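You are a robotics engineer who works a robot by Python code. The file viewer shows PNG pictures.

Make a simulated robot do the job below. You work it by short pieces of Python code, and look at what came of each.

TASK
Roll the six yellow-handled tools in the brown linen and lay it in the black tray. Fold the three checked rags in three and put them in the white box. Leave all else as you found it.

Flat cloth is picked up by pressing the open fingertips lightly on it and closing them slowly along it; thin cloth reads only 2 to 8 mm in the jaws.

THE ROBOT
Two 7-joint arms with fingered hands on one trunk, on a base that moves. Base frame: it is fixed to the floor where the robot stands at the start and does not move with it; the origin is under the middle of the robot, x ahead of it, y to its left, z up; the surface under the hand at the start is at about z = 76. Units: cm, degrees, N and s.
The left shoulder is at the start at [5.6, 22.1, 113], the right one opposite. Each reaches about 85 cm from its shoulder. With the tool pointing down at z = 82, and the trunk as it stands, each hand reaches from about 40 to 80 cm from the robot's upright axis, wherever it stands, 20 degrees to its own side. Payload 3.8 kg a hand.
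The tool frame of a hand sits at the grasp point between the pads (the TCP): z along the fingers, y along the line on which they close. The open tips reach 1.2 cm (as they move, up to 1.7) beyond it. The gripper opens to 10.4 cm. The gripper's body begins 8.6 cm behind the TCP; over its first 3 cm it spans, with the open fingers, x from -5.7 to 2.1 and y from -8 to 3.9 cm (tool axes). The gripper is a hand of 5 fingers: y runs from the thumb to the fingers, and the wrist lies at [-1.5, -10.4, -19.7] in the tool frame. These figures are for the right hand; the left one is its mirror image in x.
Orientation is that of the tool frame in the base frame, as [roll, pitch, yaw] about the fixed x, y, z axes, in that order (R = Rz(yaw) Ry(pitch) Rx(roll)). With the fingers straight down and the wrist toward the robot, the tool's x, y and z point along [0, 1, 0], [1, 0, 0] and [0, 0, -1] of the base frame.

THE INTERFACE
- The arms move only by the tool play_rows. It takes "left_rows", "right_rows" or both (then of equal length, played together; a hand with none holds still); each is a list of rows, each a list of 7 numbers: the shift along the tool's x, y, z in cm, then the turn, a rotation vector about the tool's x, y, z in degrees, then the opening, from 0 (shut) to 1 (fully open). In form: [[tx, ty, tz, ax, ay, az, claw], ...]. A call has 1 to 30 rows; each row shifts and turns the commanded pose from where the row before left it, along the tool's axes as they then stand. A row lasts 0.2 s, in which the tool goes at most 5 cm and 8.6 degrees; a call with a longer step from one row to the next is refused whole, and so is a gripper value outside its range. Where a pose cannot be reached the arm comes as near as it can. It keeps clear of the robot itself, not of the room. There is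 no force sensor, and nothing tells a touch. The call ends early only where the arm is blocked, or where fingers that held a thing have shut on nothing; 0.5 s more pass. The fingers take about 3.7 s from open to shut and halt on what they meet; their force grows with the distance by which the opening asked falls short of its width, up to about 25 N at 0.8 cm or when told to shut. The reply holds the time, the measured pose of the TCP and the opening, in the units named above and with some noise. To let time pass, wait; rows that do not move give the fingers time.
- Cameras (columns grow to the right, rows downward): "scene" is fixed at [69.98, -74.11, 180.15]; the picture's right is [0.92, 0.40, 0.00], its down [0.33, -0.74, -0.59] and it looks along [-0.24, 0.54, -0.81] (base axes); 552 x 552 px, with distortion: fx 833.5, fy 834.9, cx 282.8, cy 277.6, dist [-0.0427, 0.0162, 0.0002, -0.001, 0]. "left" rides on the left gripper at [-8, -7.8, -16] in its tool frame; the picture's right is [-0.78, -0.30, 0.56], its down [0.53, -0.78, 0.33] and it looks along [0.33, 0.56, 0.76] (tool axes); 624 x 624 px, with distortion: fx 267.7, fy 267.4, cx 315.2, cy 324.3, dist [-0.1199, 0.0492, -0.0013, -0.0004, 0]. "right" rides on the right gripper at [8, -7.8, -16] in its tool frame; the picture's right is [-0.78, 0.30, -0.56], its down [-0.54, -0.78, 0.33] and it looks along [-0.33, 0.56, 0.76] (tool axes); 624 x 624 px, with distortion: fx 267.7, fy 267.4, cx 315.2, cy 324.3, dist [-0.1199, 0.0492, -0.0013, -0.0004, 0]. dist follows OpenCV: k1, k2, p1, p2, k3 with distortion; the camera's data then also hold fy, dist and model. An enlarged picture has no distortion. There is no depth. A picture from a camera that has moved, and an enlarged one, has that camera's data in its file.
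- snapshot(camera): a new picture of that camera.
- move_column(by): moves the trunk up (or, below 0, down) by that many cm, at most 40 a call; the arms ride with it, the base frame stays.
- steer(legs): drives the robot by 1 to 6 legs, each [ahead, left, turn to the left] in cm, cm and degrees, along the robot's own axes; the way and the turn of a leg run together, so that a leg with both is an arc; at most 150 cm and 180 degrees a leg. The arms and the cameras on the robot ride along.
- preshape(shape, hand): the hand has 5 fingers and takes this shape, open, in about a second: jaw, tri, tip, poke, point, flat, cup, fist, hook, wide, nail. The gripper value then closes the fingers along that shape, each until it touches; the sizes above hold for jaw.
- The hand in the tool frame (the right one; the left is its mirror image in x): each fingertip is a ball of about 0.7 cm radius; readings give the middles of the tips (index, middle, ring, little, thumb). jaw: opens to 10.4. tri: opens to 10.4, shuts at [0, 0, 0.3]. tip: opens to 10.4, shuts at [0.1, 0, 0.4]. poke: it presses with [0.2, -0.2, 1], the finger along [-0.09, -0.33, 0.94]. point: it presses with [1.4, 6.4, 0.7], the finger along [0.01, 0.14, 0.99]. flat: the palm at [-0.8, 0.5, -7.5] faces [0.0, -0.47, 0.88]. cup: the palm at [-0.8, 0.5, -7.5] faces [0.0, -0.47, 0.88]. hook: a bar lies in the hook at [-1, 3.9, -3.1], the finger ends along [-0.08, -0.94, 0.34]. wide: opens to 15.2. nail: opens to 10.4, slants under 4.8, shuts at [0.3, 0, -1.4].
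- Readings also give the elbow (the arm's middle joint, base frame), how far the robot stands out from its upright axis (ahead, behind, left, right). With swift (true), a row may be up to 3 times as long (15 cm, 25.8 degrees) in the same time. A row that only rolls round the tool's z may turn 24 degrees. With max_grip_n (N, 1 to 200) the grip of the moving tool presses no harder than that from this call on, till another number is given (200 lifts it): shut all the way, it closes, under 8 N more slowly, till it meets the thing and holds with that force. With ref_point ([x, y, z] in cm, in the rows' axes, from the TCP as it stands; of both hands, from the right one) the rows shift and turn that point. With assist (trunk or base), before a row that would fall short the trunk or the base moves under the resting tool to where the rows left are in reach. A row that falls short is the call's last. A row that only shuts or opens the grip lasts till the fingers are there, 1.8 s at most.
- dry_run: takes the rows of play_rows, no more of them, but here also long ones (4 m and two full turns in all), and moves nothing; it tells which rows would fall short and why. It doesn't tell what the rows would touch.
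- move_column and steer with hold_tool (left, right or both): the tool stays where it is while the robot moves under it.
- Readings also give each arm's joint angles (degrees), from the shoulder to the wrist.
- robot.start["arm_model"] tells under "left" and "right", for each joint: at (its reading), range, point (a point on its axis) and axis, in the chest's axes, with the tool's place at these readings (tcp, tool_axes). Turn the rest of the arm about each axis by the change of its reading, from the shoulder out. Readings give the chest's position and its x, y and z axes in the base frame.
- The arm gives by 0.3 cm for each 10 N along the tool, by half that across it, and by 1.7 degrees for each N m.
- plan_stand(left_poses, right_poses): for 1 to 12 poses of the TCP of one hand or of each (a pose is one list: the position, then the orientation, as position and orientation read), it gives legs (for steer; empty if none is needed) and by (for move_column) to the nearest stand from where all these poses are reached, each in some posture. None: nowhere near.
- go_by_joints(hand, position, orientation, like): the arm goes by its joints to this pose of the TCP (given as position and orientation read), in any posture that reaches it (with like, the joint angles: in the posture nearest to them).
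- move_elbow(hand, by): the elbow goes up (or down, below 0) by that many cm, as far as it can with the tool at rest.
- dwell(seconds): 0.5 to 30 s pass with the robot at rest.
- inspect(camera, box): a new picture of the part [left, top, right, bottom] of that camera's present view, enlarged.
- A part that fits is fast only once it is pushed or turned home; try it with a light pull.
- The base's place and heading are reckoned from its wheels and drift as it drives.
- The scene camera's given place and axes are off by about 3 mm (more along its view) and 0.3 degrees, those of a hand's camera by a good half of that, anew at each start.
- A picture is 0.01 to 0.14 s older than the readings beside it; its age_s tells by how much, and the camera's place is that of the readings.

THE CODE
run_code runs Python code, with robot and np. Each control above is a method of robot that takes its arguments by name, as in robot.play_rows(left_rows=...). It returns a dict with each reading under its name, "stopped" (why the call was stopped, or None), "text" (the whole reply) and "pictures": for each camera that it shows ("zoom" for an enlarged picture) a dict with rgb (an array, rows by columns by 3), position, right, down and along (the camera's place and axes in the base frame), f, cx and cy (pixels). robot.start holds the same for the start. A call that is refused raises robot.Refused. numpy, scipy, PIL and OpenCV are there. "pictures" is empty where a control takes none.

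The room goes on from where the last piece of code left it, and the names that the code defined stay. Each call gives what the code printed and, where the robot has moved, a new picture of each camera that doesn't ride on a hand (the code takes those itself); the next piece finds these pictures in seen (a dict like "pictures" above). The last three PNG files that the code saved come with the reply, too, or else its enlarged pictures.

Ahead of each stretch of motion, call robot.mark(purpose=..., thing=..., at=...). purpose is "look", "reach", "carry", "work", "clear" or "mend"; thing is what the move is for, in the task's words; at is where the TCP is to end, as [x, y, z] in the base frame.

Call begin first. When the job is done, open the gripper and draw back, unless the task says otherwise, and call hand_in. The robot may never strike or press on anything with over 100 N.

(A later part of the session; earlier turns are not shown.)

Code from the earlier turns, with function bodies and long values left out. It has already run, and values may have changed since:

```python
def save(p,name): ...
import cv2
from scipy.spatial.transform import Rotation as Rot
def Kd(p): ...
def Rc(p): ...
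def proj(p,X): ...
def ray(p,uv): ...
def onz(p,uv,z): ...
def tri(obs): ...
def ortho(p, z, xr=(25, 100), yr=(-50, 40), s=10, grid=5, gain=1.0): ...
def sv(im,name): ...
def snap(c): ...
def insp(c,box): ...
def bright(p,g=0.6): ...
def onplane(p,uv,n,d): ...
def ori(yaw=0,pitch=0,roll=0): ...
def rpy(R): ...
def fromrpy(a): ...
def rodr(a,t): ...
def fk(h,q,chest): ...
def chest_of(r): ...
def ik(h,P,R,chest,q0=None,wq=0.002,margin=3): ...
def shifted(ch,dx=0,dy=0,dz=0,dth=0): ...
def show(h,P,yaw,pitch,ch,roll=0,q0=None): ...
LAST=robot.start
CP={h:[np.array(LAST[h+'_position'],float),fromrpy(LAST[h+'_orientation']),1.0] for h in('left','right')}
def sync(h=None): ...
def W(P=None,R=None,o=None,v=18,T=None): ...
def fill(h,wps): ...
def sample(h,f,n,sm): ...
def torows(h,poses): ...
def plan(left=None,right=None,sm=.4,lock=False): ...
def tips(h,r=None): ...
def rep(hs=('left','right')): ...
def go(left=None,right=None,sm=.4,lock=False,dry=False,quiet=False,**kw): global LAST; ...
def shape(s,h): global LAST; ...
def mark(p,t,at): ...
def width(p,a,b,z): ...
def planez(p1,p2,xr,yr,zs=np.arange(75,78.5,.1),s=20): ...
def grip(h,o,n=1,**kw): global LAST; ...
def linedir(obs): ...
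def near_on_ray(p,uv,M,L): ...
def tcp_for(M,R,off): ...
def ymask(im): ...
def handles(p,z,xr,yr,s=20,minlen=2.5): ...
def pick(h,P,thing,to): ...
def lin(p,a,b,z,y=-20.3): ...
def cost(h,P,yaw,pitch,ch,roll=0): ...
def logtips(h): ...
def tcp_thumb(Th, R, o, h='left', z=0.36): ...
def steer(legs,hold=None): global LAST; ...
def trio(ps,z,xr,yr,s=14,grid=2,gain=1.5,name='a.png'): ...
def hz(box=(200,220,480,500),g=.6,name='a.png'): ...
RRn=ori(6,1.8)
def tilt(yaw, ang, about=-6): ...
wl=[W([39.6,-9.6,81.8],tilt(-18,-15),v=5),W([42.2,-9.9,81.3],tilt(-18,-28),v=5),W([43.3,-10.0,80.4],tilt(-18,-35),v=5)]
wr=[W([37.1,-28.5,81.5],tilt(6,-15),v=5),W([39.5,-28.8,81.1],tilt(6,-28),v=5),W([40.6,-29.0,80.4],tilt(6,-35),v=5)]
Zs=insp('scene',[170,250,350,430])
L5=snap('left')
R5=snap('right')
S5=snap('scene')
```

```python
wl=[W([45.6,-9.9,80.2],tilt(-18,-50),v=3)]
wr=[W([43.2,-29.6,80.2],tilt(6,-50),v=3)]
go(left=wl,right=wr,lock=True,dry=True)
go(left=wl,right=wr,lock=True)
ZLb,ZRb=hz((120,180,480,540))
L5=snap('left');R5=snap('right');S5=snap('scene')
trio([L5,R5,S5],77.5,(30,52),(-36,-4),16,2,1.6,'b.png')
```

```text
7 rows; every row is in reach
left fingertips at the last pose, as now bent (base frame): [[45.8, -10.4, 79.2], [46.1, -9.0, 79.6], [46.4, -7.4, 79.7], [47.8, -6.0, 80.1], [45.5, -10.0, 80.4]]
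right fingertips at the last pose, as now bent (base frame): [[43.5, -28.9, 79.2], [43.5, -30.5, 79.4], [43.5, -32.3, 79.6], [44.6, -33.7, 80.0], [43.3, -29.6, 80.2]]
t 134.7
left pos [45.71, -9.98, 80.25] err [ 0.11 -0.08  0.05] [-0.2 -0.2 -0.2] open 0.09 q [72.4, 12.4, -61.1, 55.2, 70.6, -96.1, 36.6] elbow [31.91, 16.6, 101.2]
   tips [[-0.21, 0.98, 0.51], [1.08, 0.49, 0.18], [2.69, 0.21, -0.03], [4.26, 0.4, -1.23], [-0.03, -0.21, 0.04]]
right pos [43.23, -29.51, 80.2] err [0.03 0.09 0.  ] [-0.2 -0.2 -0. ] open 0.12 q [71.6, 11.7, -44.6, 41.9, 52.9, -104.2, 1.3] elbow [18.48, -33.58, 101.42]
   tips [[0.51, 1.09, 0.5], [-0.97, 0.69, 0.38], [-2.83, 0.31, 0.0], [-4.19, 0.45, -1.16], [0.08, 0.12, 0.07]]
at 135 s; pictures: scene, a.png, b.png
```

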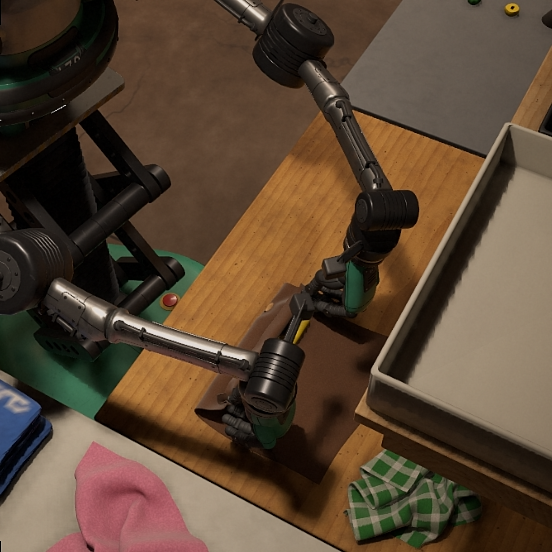

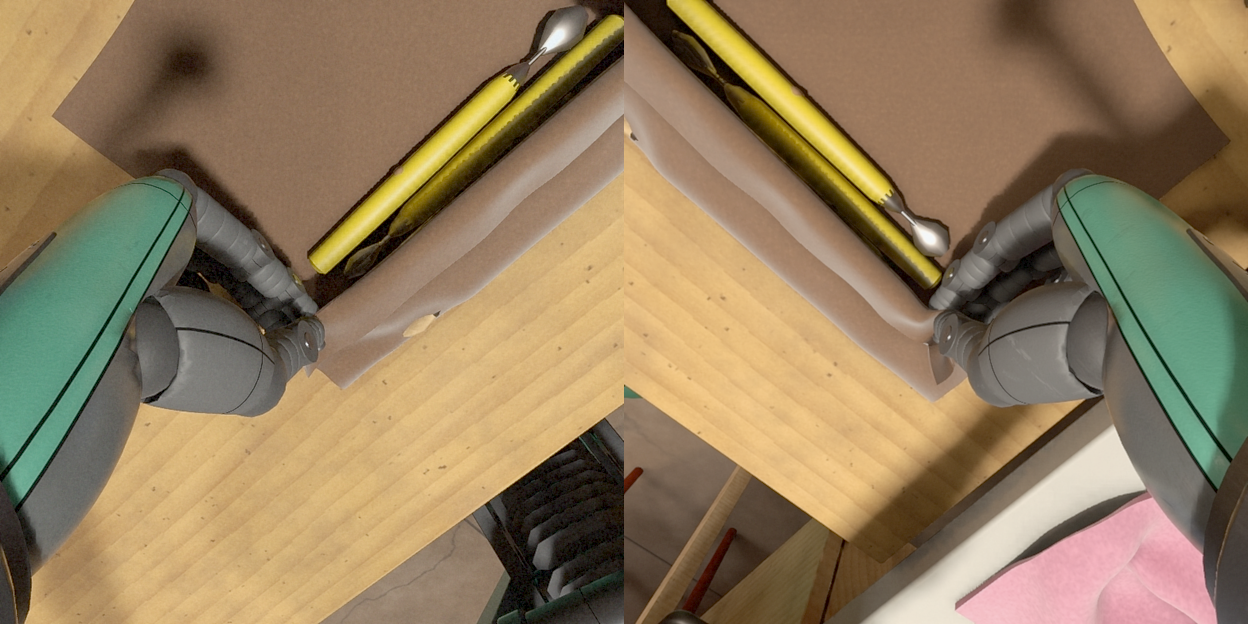

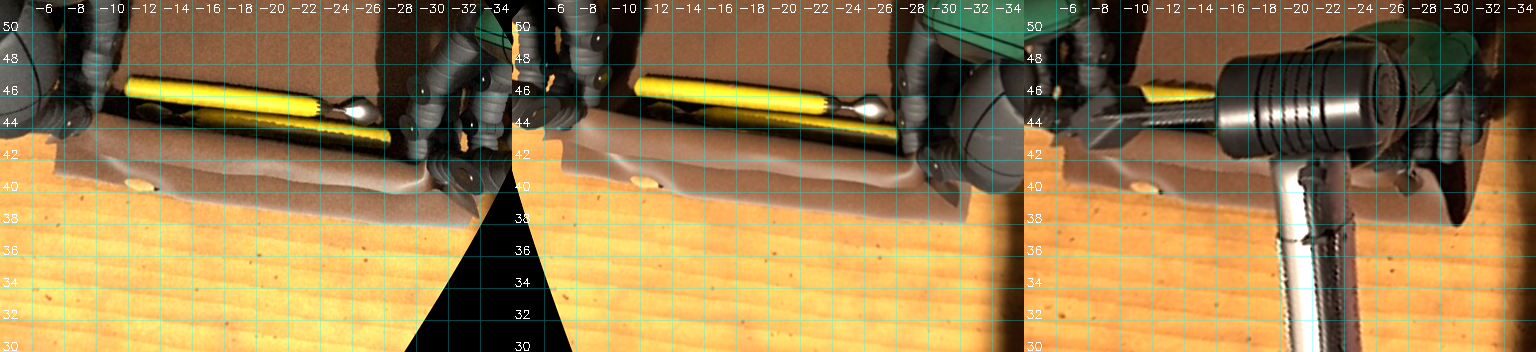

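```python
mark('clear','brown linen (near edge)',[47,-30,82])
wl=[W(CP['left'][0]+[.8,0,.4],o=.2,T=1)]
wr=[W(CP['right'][0]+[.8,-.1,.4],o=.2,T=1)]
go(left=wl,right=wr,lock=True,sm=.2)
ZLb,ZRb=hz((120,180,480,540))
Zs=insp('scene',[170,270,350,450]);sv(bright(Zs,.5),'b.png')
```

```text
t 136.4
left pos [46.51, -10.01, 80.63] err [ 0.11 -0.11  0.03] [-0.2 -0.1 -0.1] open 1.92 q [73.6, 11.2, -61.0, 52.2, 70.6, -96.2, 35.0] elbow [32.09, 15.9, 101.69]
   tips [[-0.66, 1.75, 0.33], [1.11, 1.7, 0.37], [2.7, 1.82, 0.0], [4.22, 1.97, -1.21], [-0.04, -1.83, 0.39]]
right pos [43.99, -29.69, 80.6] err [-0.01  0.01 -0.  ] [-0.2 -0.2  0.1] open 2.22 q [74.1, 9.8, -44.9, 36.6, 52.5, -103.3, -0.7] elbow [19.41, -32.71, 102.51]
   tips [[0.57, 1.7, 0.4], [-1.19, 1.8, 0.5], [-2.81, 1.79, -0.03], [-4.2, 1.95, -1.22], [-0.03, -1.81, 0.29]]
at 136 s; pictures: scene, a.png, b.png
```

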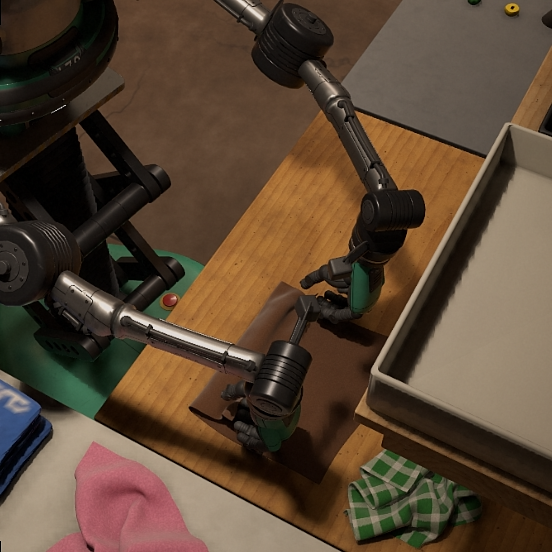

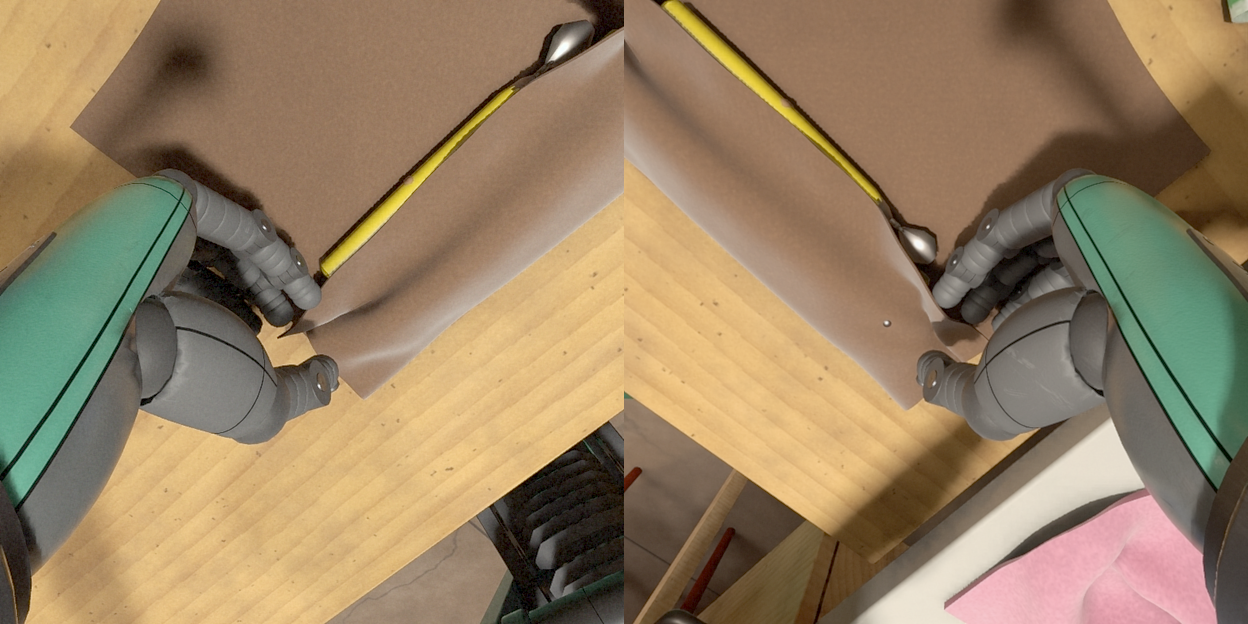

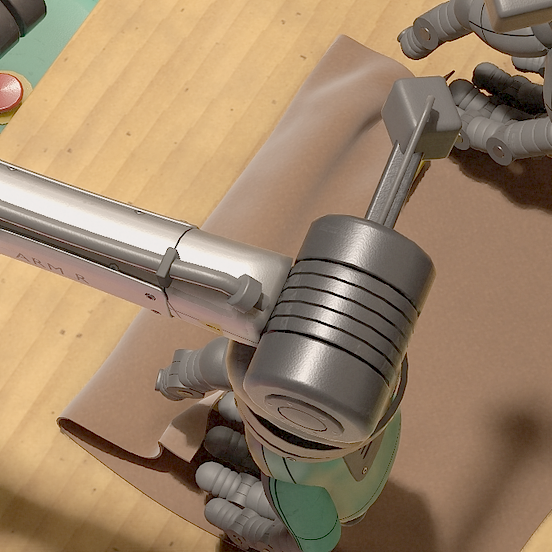

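```python
mark('reach','brown linen (far corners)',[55.3,-30.6,77.2])
wl=[W([49.5,-10.3,81.3],tilt(-18,-38),v=8),W([57.2,-11.4,82],ori(-18,1.5),.35)]
wr=[W([47,-30,81.3],tilt(6,-38),v=8),W([55.1,-30.5,82],ori(6,1.5),.35)]
go(left=wl,right=wr,lock=True)
L5=snap('left');R5=snap('right');S5=snap('scene')
trio([L5,R5,S5],76.8,(34,66),(-38,-4),15,2,1.6,'b.png')
Zs=insp('scene',[170,270,350,450]);sv(bright(Zs,.5),'c.png')
sv(np.concatenate([bright(L5,.6),bright(R5,.6)],1),'a.png')
```

```text
t 138.9
left pos [57.24, -11.52, 81.97] err [ 0.04 -0.12 -0.03] [ 0.1  0.4 -0.3] open 3.45 q [71.9, 24.2, -70.6, 80.8, 34.5, -68.3, 53.6] elbow [32.0, 22.39, 101.2]
   tips [[-0.62, 2.53, 0.39], [1.1, 2.54, 0.38], [2.75, 2.55, -0.04], [4.16, 2.68, -1.23], [-0.01, -2.56, 0.29]]
right pos [55.1, -30.45, 82.01] err [0.   0.05 0.01] [ 0.  -0.1  0.3] open 3.69 q [57.5, 24.7, -40.9, 74.9, 40.7, -64.0, 7.8] elbow [12.19, -38.59, 96.5]
   tips [[0.58, 2.53, 0.36], [-1.18, 2.48, 0.41], [-2.87, 2.56, -0.03], [-4.3, 2.67, -1.18], [0.01, -2.59, 0.33]]
at 139 s; pictures: scene, b.png, c.png, a.png
```

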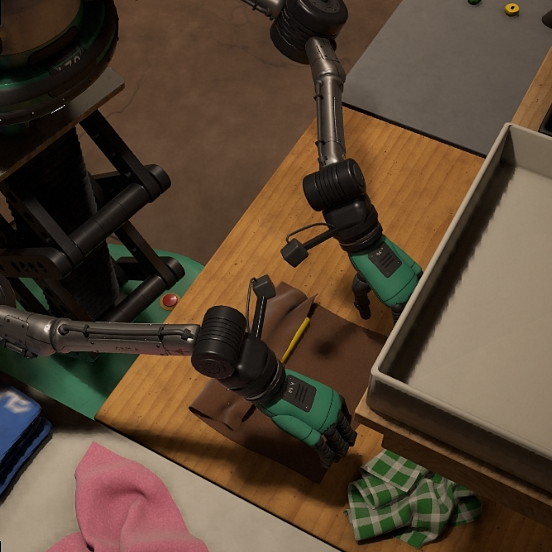

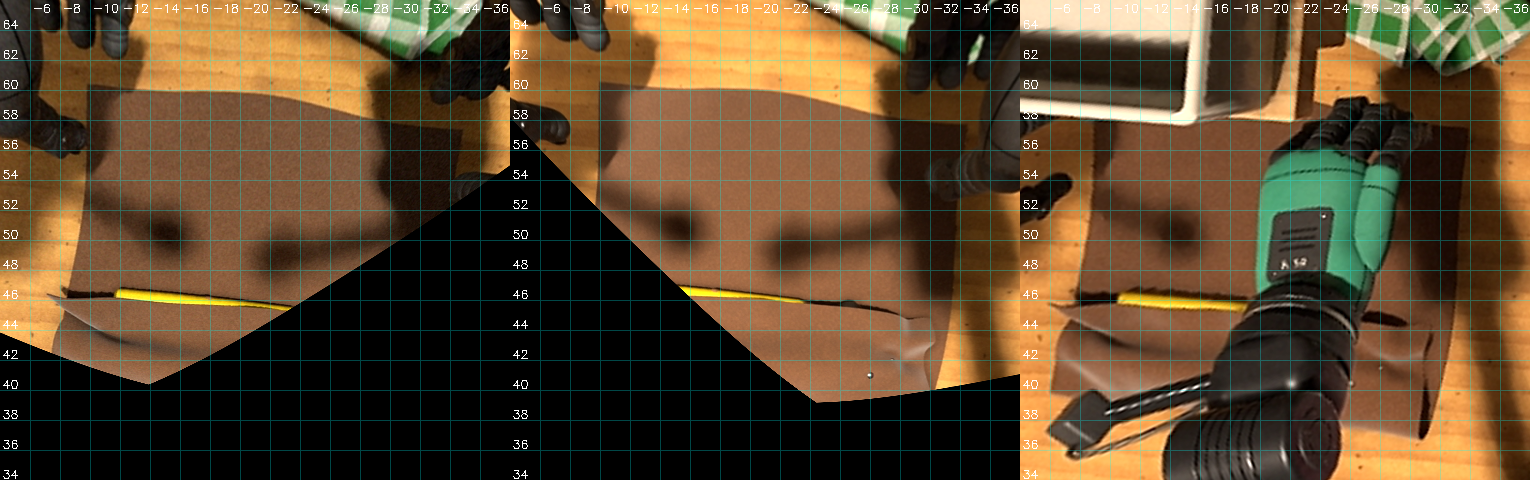

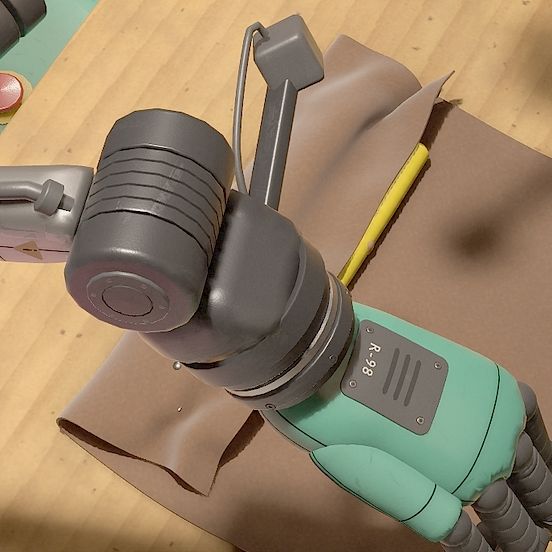

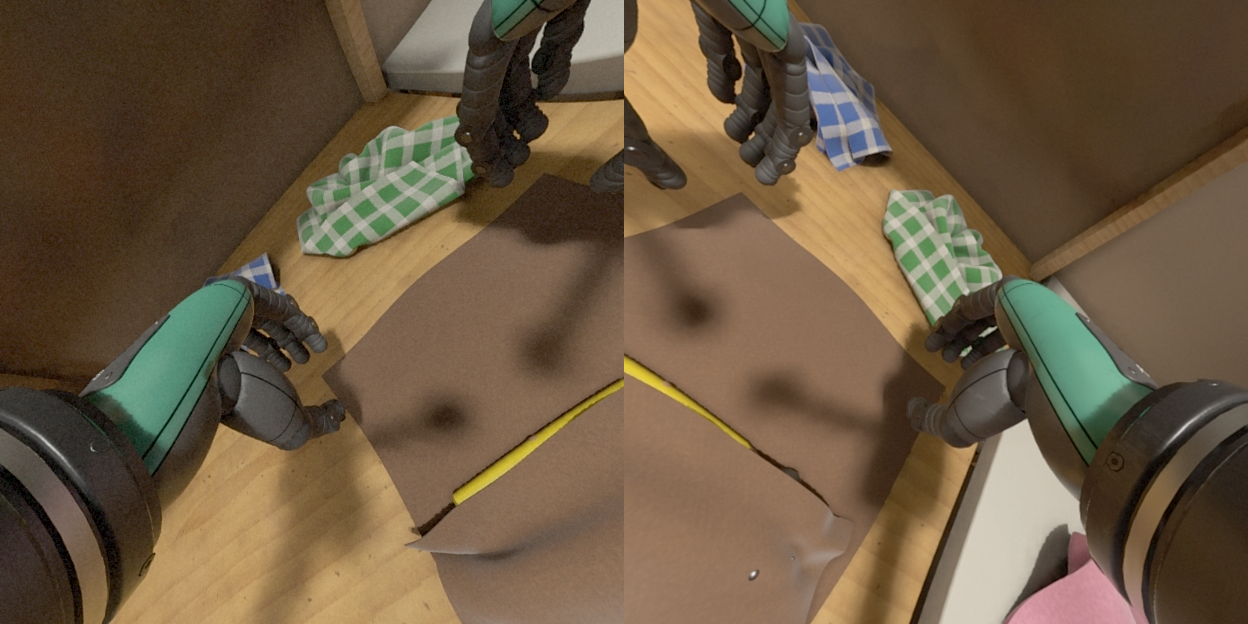

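```python
def press(T,target=.28,zs=77.15):
    # T: {hand:(xy,R,o)}; go down, then trim so that each arm gives by about target
    go(**{h:[W([*v[0],zs+1.8],v[1],v[2],v=10),W([*v[0],zs],v=3.5)] for h,v in T.items()},lock=len(T)>1,sm=.3,quiet=True)
    for it in range(3):
        d={h:LAST[h+'_position'][2]-CP[h][0][2]-target for h in T}
        print({h:round(x+target,2) for h,x in d.items()})
        d={h:x for h,x in d.items() if abs(x)>.11}
        if not d: break
        go(**{h:[W(CP[h][0]+[0,0,x],v=2)] for h,x in d.items()},sm=0,quiet=True)
    rep(T.keys())
press({'left':((56.6,-11.9),ori(-18,.7),.35),'right':((54.3,-31.8),ori(6,1.4),.35)})
mark('work','brown linen (pinch the far edge and wrap it over)',[38,-29,80])
def sweep(hs,frac,o,T):
    # close to opening o, moving the TCP along the closing line by frac of the half-closure (+: toward the fingers)
    w={}
    for h in hs:
        f=frac[h] if isinstance(frac,dict) else frac
        y=CP[h][1][:,1]*[1,1,0];w[h]=[W(CP[h][0]+y*f*(CP[h][2]-o)*5.2,o=o,T=T)]
    go(**w,sm=0)
sweep(['left','right'],-.8,.18,1.2)
ZLb,ZRb=hz()
```

```text
{'left': np.float64(0.3), 'right': np.float64(0.54)}
{'left': np.float64(0.29), 'right': np.float64(0.33)}
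left pos [56.62, -12.02, 77.44] err [ 0.02 -0.12  0.29] [-0.3  0.1 -0.2] open 3.69 q [68.9, 22.4, -73.0, 76.9, 32.0, -63.6, 55.6] elbow [31.3, 21.59, 99.71]
   tips [[-0.62, 2.53, 0.39], [1.1, 2.54, 0.38], [2.75, 2.55, -0.04], [4.16, 2.68, -1.23], [-0.01, -2.56, 0.29]]
right pos [54.34, -31.7, 77.74] err [0.04 0.1  0.33] [ 0.  -0.1  0.3] open 3.51 q [53.9, 25.2, -40.9, 72.1, 40.7, -58.6, 5.3] elbow [11.1, -38.48, 95.3]
   tips [[0.58, 2.53, 0.36], [-1.18, 2.48, 0.41], [-2.87, 2.56, -0.03], [-4.3, 2.67, -1.18], [0.02, -2.64, 0.3]]
t 143.0
left pos [55.99, -11.8, 77.39] err [ 0.06 -0.12  0.24] [-0.3 -0.  -0.2] open 1.89 q [68.3, 23.4, -73.0, 79.2, 31.2, -64.3, 56.6] elbow [31.18, 22.2, 99.51]
   tips [[-0.65, 1.4, 0.3], [1.05, 1.57, 0.38], [2.64, 1.64, 0.05], [4.25, 1.89, -1.18], [0.0, -1.52, 0.19]]
right pos [53.54, -31.85, 77.48] err [-0.06  0.02  0.07] [ 0.  -0.2  0.3] open 1.44 q [52.4, 26.5, -40.6, 74.5, 40.6, -58.7, 5.9] elbow [10.3, -39.01, 94.91]
   tips [[0.6, 1.09, 0.28], [-1.05, 1.23, 0.3], [-2.8, 1.1, 0.01], [-4.34, 1.32, -1.19], [0.11, -0.25, -0.21]]
at 144 s; pictures: scene, a.png
```

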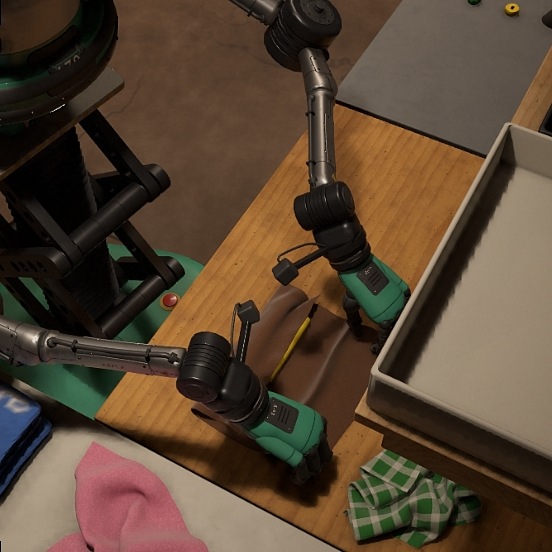

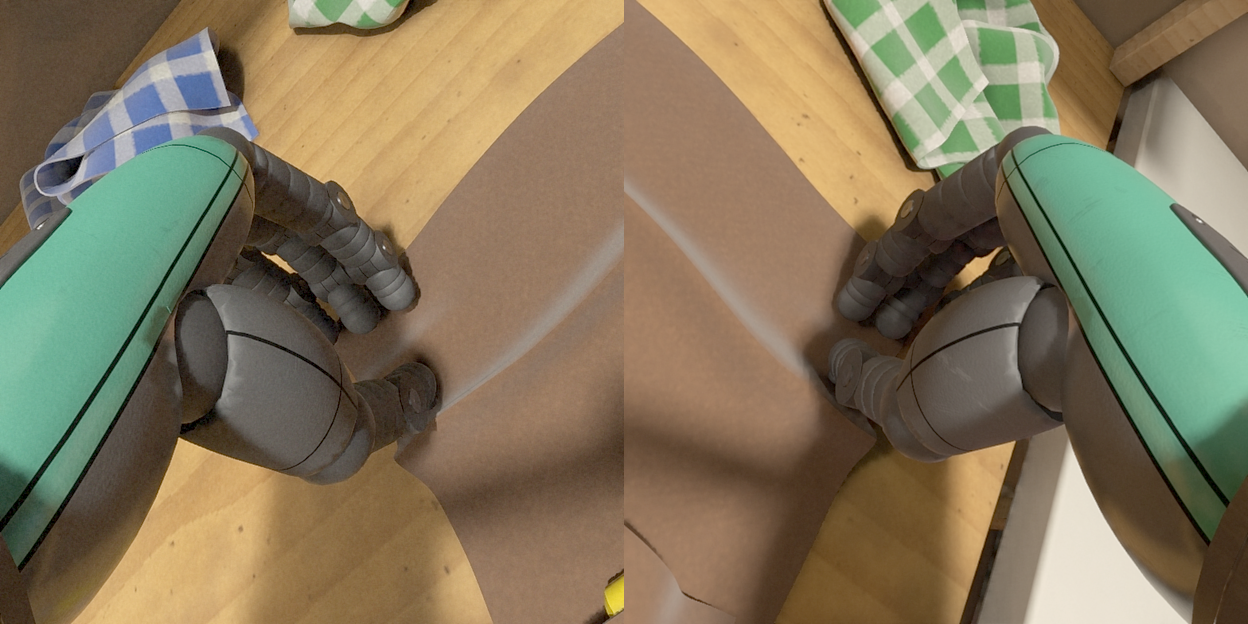

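```python
mark('mend','brown linen (pinch the far edge again)',[53,-31.8,77.4])
go(left=[W(CP['left'][0]+[0,0,2.2],v=5),W([55.0,-11.6,79.6],o=.42)],right=[W(CP['right'][0]+[0,0,2.2],v=5),W([52.6,-31.8,79.8],o=.42)],lock=True,sm=.2)
ZLb,ZRb=hz()
L5=snap('left');R5=snap('right');S5=snap('scene')
trio([L5,R5,S5],76.9,(40,64),(-38,-4),15,2,1.6,'b.png')
```

```text
t 145.9
left pos [55.05, -11.7, 79.59] err [ 0.05 -0.1  -0.01] [-0.3  0.1 -0.2] open 4.05 q [69.0, 25.0, -71.9, 83.9, 32.0, -68.2, 57.0] elbow [31.41, 23.01, 100.01]
   tips [[-0.66, 2.91, 0.43], [1.06, 2.9, 0.42], [2.84, 2.88, 0.09], [4.35, 3.06, -1.19], [0.03, -2.88, 0.27]]
right pos [52.63, -31.81, 79.81] err [ 0.03 -0.01  0.01] [ 0.  -0.1  0.2] open 4.38 q [52.2, 28.7, -39.6, 80.0, 40.9, -62.5, 7.8] elbow [9.59, -39.89, 95.19]
   tips [[0.57, 2.83, 0.47], [-1.04, 2.85, 0.43], [-2.78, 2.88, 0.01], [-4.29, 3.1, -1.2], [-0.11, -3.03, 0.33]]
at 146 s; pictures: scene, a.png, b.png
```

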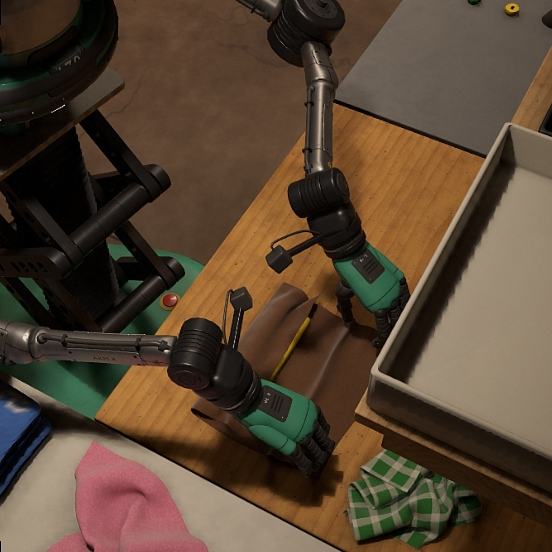

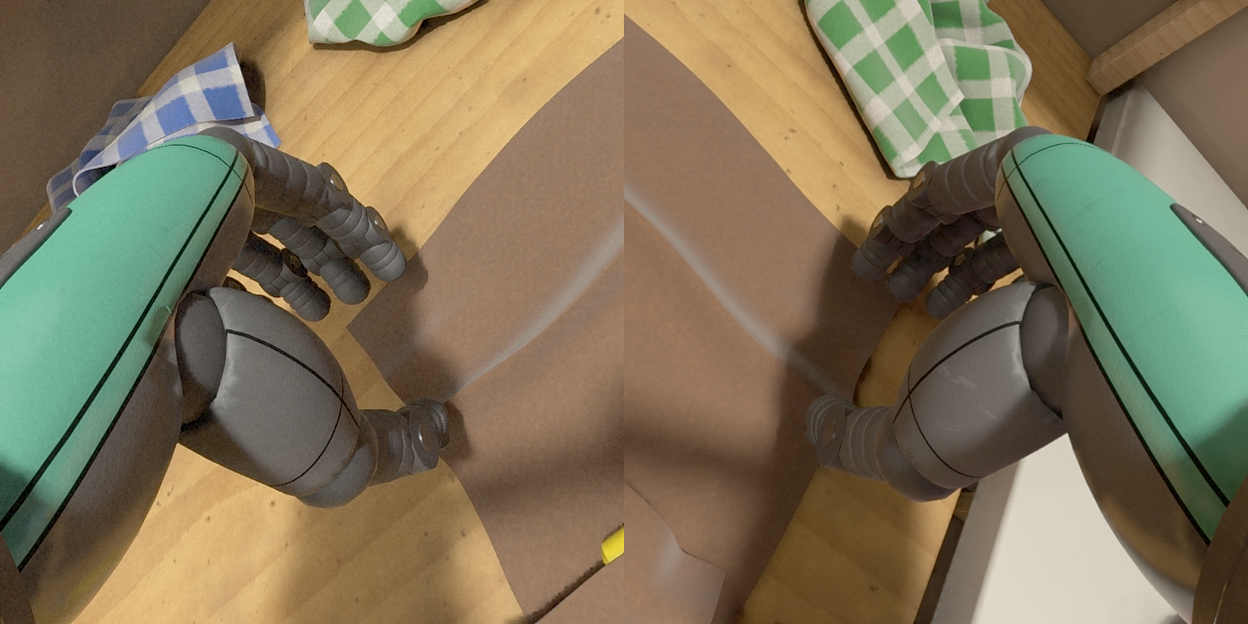

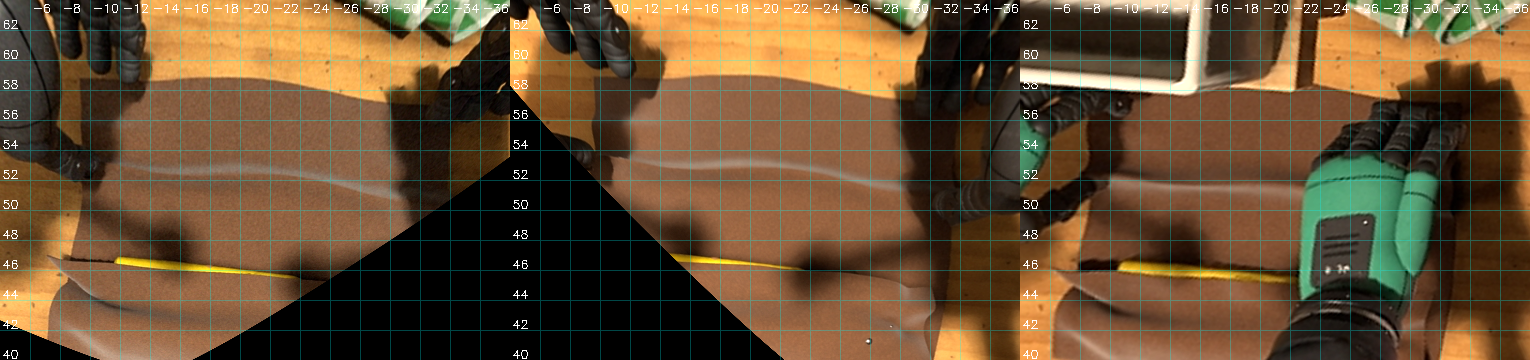

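```python
press({'left':((55.25,-11.9),ori(-18,1.6),.31),'right':((53.9,-31.7),ori(6,1.6),.31)},target=.3,zs=77.25)
print(tips('left').round(2)[[0,1,4]],tips('right').round(2)[[0,1,4]])
sweep(['left','right'],.9,.15,1.2)
print(tips('left').round(2)[[0,1,4]],tips('right').round(2)[[0,1,4]])
ZLb,ZRb=hz()
```

```text
{'left': np.float64(0.25), 'right': np.float64(0.37)}
left pos [55.3, -11.98, 77.5] err [ 0.05 -0.08  0.25] [-0.  -0.1 -0.2] open 3.12 q [67.3, 23.7, -72.7, 81.3, 29.0, -65.3, 57.9] elbow [31.01, 22.41, 99.09]
   tips [[-0.59, 2.36, 0.41], [1.19, 2.25, 0.45], [2.71, 2.36, -0.06], [4.31, 2.67, -1.23], [0.04, -2.32, 0.34]]
right pos [53.98, -31.63, 77.62] err [0.08 0.07 0.37] [ 0.  -0.   0.3] open 3.33 q [53.0, 25.6, -40.5, 73.5, 40.3, -58.7, 5.6] elbow [10.7, -38.7, 94.99]
   tips [[0.65, 2.26, 0.39], [-1.1, 2.33, 0.46], [-2.77, 2.37, 0.04], [-4.25, 2.51, -1.2], [0.06, -2.34, 0.29]]
[[ 57.37 -13.28  77.16]
 [ 57.82 -11.56  77.12]
 [ 53.12 -11.22  77.09]] [[ 56.16 -30.73  77.29]
 [ 56.43 -32.47  77.23]
 [ 51.66 -31.83  77.26]]
t 149.7
left pos [55.96, -12.2, 77.31] err [-0.   -0.07  0.06] [-0.1 -0.2 -0.2] open 1.14 q [67.6, 22.7, -72.6, 79.2, 29.2, -64.4, 57.1] elbow [31.01, 21.9, 99.1]
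   tips [[-0.62, 1.03, 0.28], [1.11, 1.03, 0.26], [2.71, 1.08, 0.15], [4.32, 1.21, -1.13], [-0.06, 0.1, -0.13]]
right pos [54.54, -31.54, 77.48] err [-0.1   0.08  0.23] [ 0.  -0.1  0.3] open 1.35 q [53.8, 24.6, -40.6, 71.5, 40.3, -58.2, 5.0] elbow [11.19, -38.3, 95.19]
   tips [[0.44, 0.94, 0.31], [-1.14, 1.13, 0.31], [-2.75, 0.9, 0.0], [-4.36, 1.1, -1.22], [-0.03, -0.83, 0.11]]
[[ 56.75 -13.11  77.06]
 [ 57.29 -11.47  77.08]
 [ 56.03 -12.29  77.44]] [[ 55.43 -31.    77.2 ]
 [ 55.8  -32.55  77.2 ]
 [ 53.72 -31.66  77.35]]
at 150 s; pictures: scene, a.png
```

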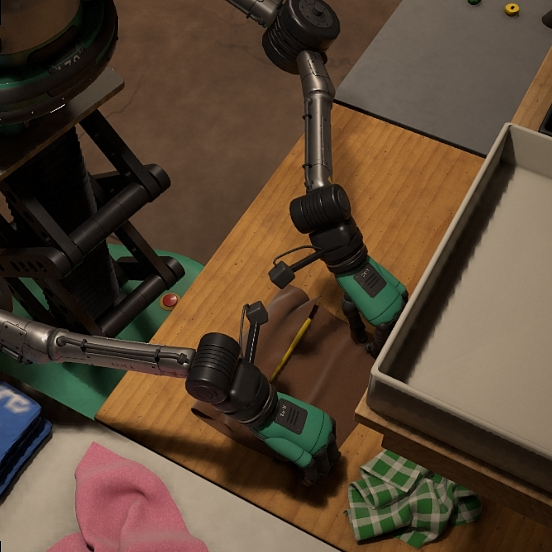

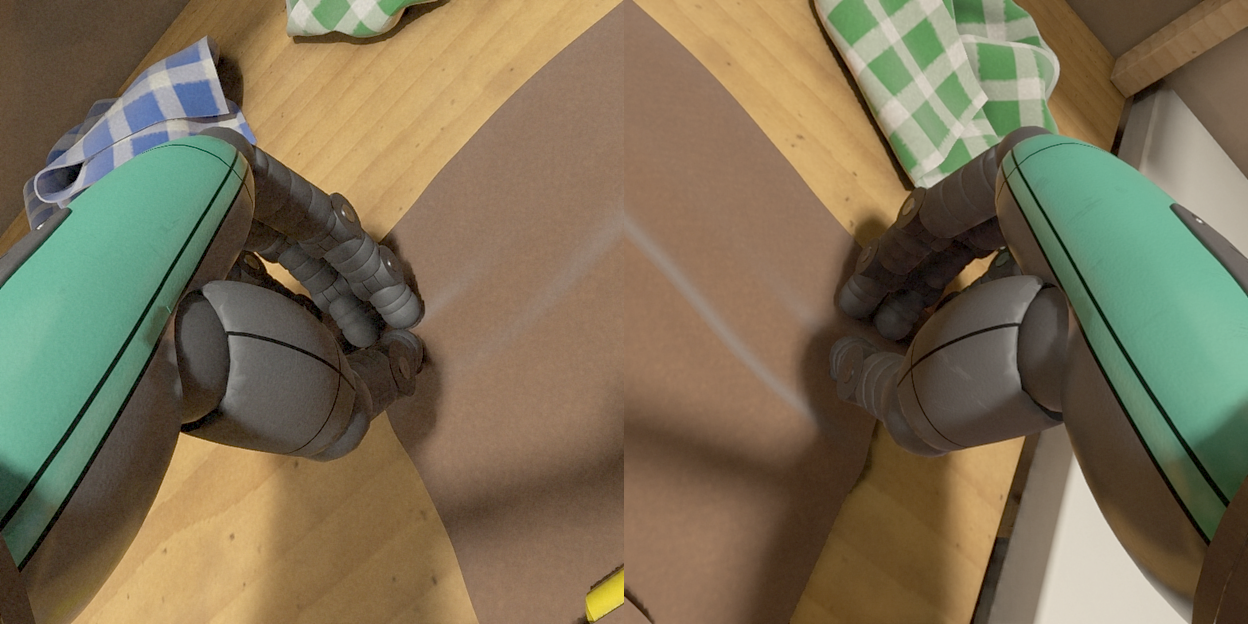

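```python
def cross(name='b.png',half=70,g=.5):
    ims=[];zs=[]
    for cam,h in(('right','left'),('left','right')):
        p=snap(cam);u=proj(p,LAST[h+'_position'])[0]
        x0=int(np.clip(u[0]-half,0,624-2*half));y0=int(np.clip(u[1]-half,0,624-2*half))
        z=insp(cam,[x0,y0,x0+2*half,y0+2*half]);ims.append(bright(z,g));zs.append(z)
    sv(np.concatenate(ims,1),name);return zs
cross();hz((270,290,400,420),.45);
```

```text
at 150 s; pictures: b.png, a.png
```

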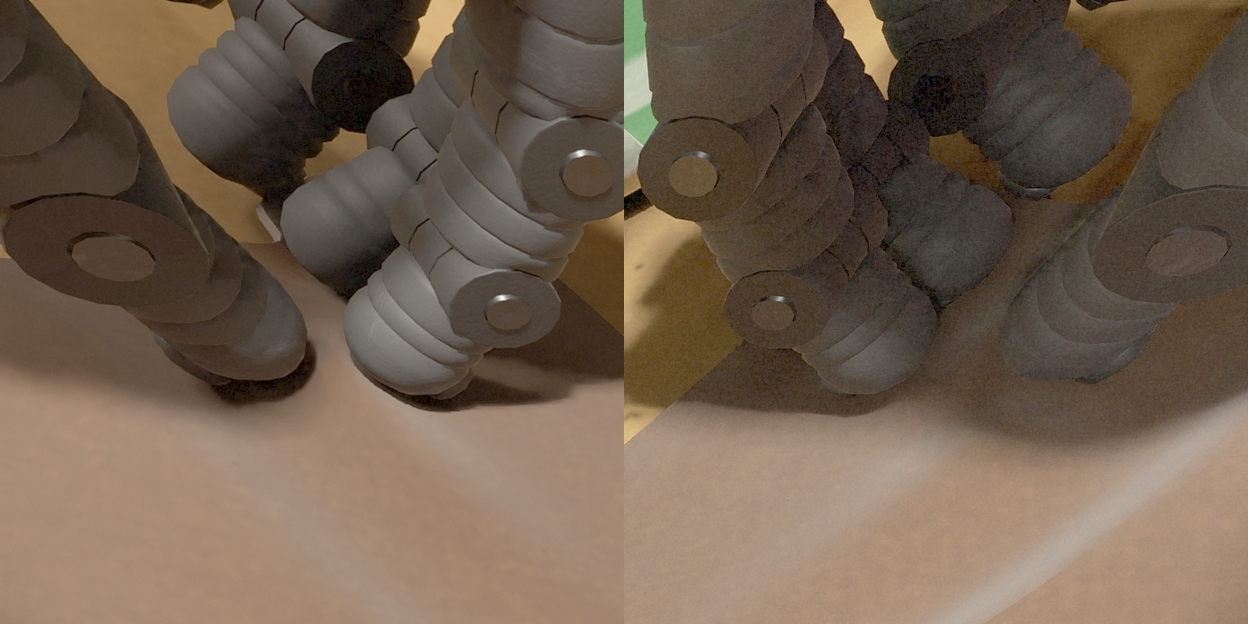

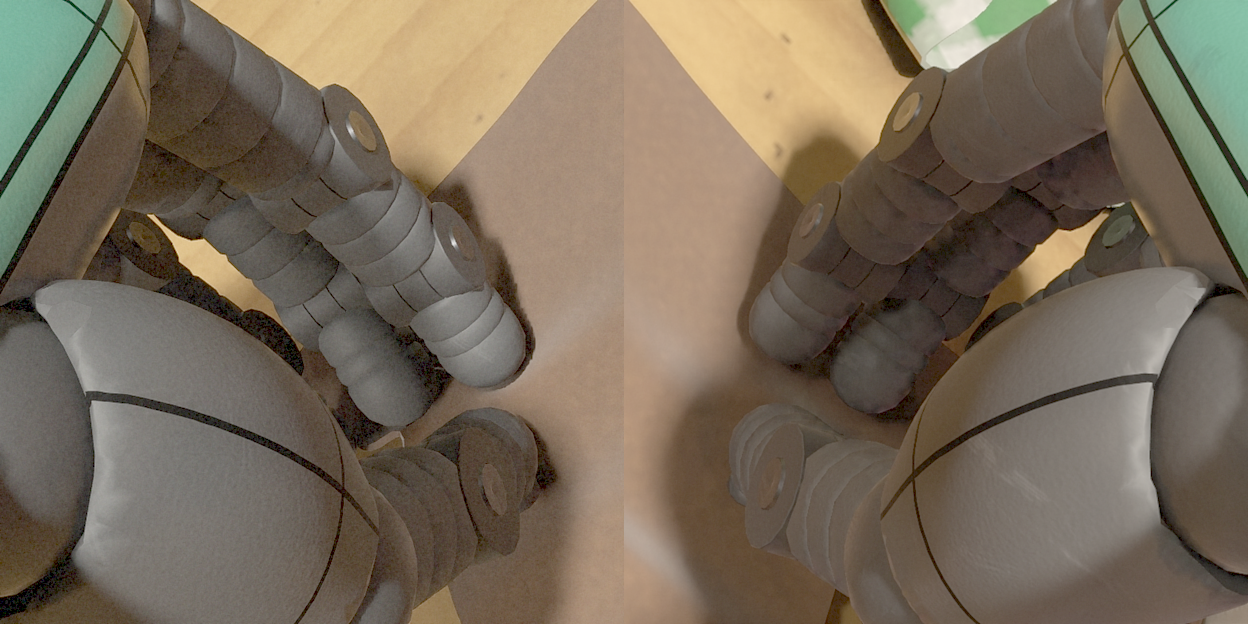

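```python
go(left=[W(CP['left'][0]+[0,0,1.7],v=5),W([56.2,-11.9,79.0],ori(-16,1.2),.385)],right=[W(CP['right'][0]+[0,0,1.7],v=5),W([54.2,-31.7,79.1],ori(4,1.2),.385)],lock=True,sm=.2)
ZLb,ZRb=hz()
def marktips(im,h,xr,yr,s):
    for t in tips(h): cv2.circle(im,(int((yr[1]-t[1])*s),int((xr[1]-t[0])*s)),3,(255,0,0),-1)
    return im
def duo(z,half=9,name='b.png',gain=1.7,hs=('left','right')):
    ims=[]
    for h in hs:
        c=np.round(LAST[h+'_position']);xr=(c[0]-half,c[0]+half);yr=(c[1]-half,c[1]+half);s=int(312/half)
        p=insp(h,[140,200,484,544])
        ims.append(marktips(ortho(p,z,xr,yr,s,1,gain),h,xr,yr,s))
    sv(np.concatenate(ims,1),name)
duo(76.7)
```

```text
t 152.1
left pos [56.29, -12.04, 79.02] err [ 0.09 -0.14  0.02] [-0.3 -0.2 -0.3] open 4.05 q [69.8, 23.2, -72.8, 80.3, 30.8, -67.1, 58.6] elbow [31.51, 22.02, 100.02]
   tips [[-0.6, 2.73, 0.45], [1.08, 2.73, 0.4], [2.8, 2.75, 0.09], [4.3, 3.02, -1.16], [-0.02, -2.79, 0.27]]
right pos [54.19, -31.73, 79.17] err [-0.01 -0.03  0.07] [-0.1 -0.1  0.1] open 4.05 q [54.1, 25.6, -40.0, 75.2, 38.6, -61.7, 8.9] elbow [11.0, -38.79, 95.31]
   tips [[0.62, 2.7, 0.38], [-1.11, 2.68, 0.37], [-2.72, 2.83, -0.04], [-4.34, 3.01, -1.2], [-0.02, -2.87, 0.33]]
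at 152 s; pictures: scene, a.png, b.png
```

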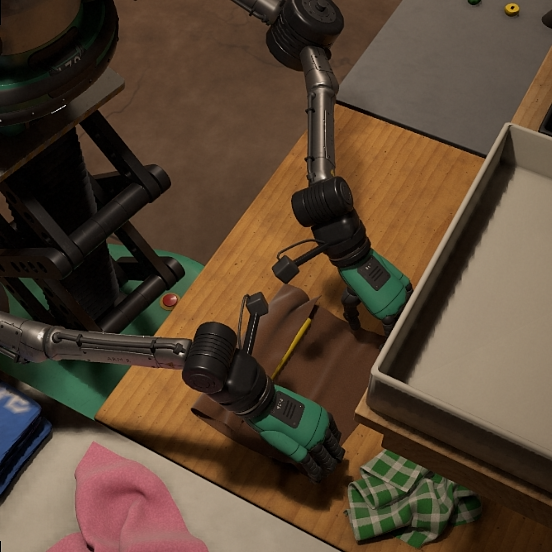

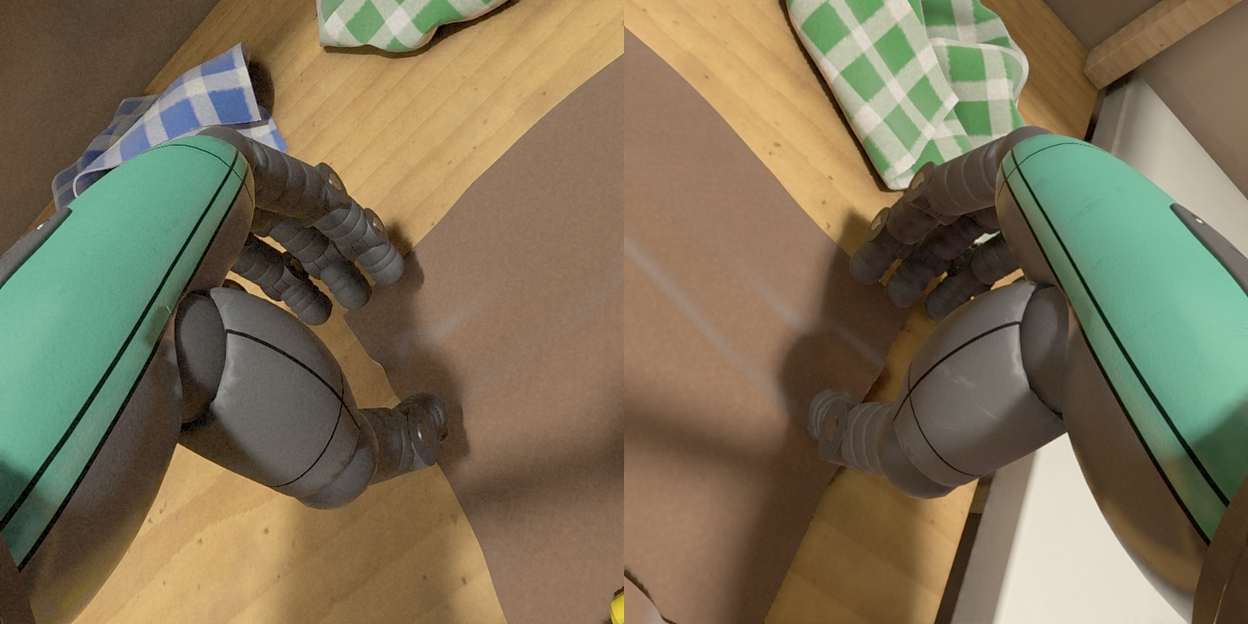

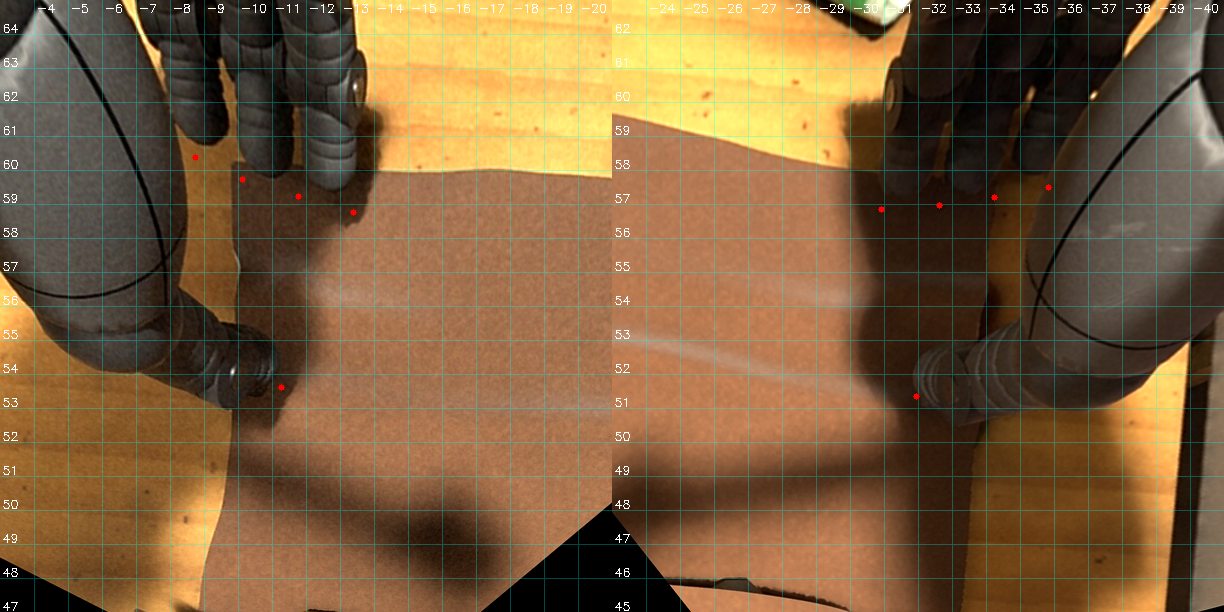

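```python
press({'left':((56.4,-12.0),ori(-16,.8),.53),'right':((54.05,-31.6),ori(4,.8),.53)},target=.28,zs=77.25)
print(tips('left').round(2)[[0,1,4]],tips('right').round(2)[[0,1,4]])
sweep(['left','right'],-.5,.3,1.4)
print(tips('left').round(2)[[0,1,4]],tips('right').round(2)[[0,1,4]])
cross(half=90);ZLb,ZRb=hz()
```

```text
{'left': np.float64(0.19), 'right': np.float64(0.35)}
left pos [56.45, -12.09, 77.44] err [ 0.05 -0.09  0.19] [-0.1 -0.1 -0.3] open 5.43 q [68.8, 22.0, -73.0, 77.4, 30.4, -65.3, 58.0] elbow [31.3, 21.41, 99.51]
   tips [[-0.59, 3.4, 0.42], [1.13, 3.36, 0.38], [2.78, 3.52, 0.06], [4.38, 3.71, -1.22], [0.02, -3.6, 0.31]]
right pos [54.01, -31.59, 77.6] err [-0.04  0.01  0.35] [-0.3 -0.   0.2] open 5.4 q [53.3, 24.9, -40.6, 73.5, 37.9, -60.3, 8.5] elbow [10.9, -38.4, 94.9]
   tips [[0.57, 3.55, 0.4], [-1.17, 3.36, 0.24], [-2.77, 3.48, 0.01], [-4.32, 3.82, -1.23], [-0.13, -3.43, 0.34]]
[[ 59.55 -13.61  77.07]
 [ 60.   -11.95  77.11]
 [ 53.01 -11.06  77.07]] [[ 57.51 -30.76  77.25]
 [ 57.45 -32.51  77.41]
 [ 50.6  -31.97  77.21]]
t 157.8
left pos [55.83, -11.93, 77.39] err [ 0.   -0.09  0.14] [-0.2 -0.  -0.3] open 2.34 q [68.3, 22.8, -73.0, 79.4, 29.9, -66.0, 58.8] elbow [31.21, 21.89, 99.29]
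   tips [[-0.62, 1.8, 0.28], [1.11, 1.97, 0.31], [2.83, 1.56, 0.04], [4.34, 1.83, -1.19], [-0.1, -1.23, 0.23]]
right pos [53.51, -31.54, 77.66] err [0.06 0.1  0.41] [-0.2 -0.2  0.2] open 3.18 q [52.3, 25.8, -40.3, 75.4, 37.8, -60.5, 9.1] elbow [10.4, -38.71, 94.71]
   tips [[0.6, 2.26, 0.43], [-1.14, 2.26, 0.41], [-2.72, 2.26, -0.04], [-4.18, 2.46, -1.16], [0.0, -2.29, 0.33]]
[[ 57.39 -13.03  77.14]
 [ 58.04 -11.42  77.11]
 [ 54.62 -11.68  77.14]] [[ 55.73 -30.78  77.27]
 [ 55.85 -32.51  77.29]
 [ 51.23 -31.71  77.29]]
at 158 s; pictures: scene, b.png, a.png
```

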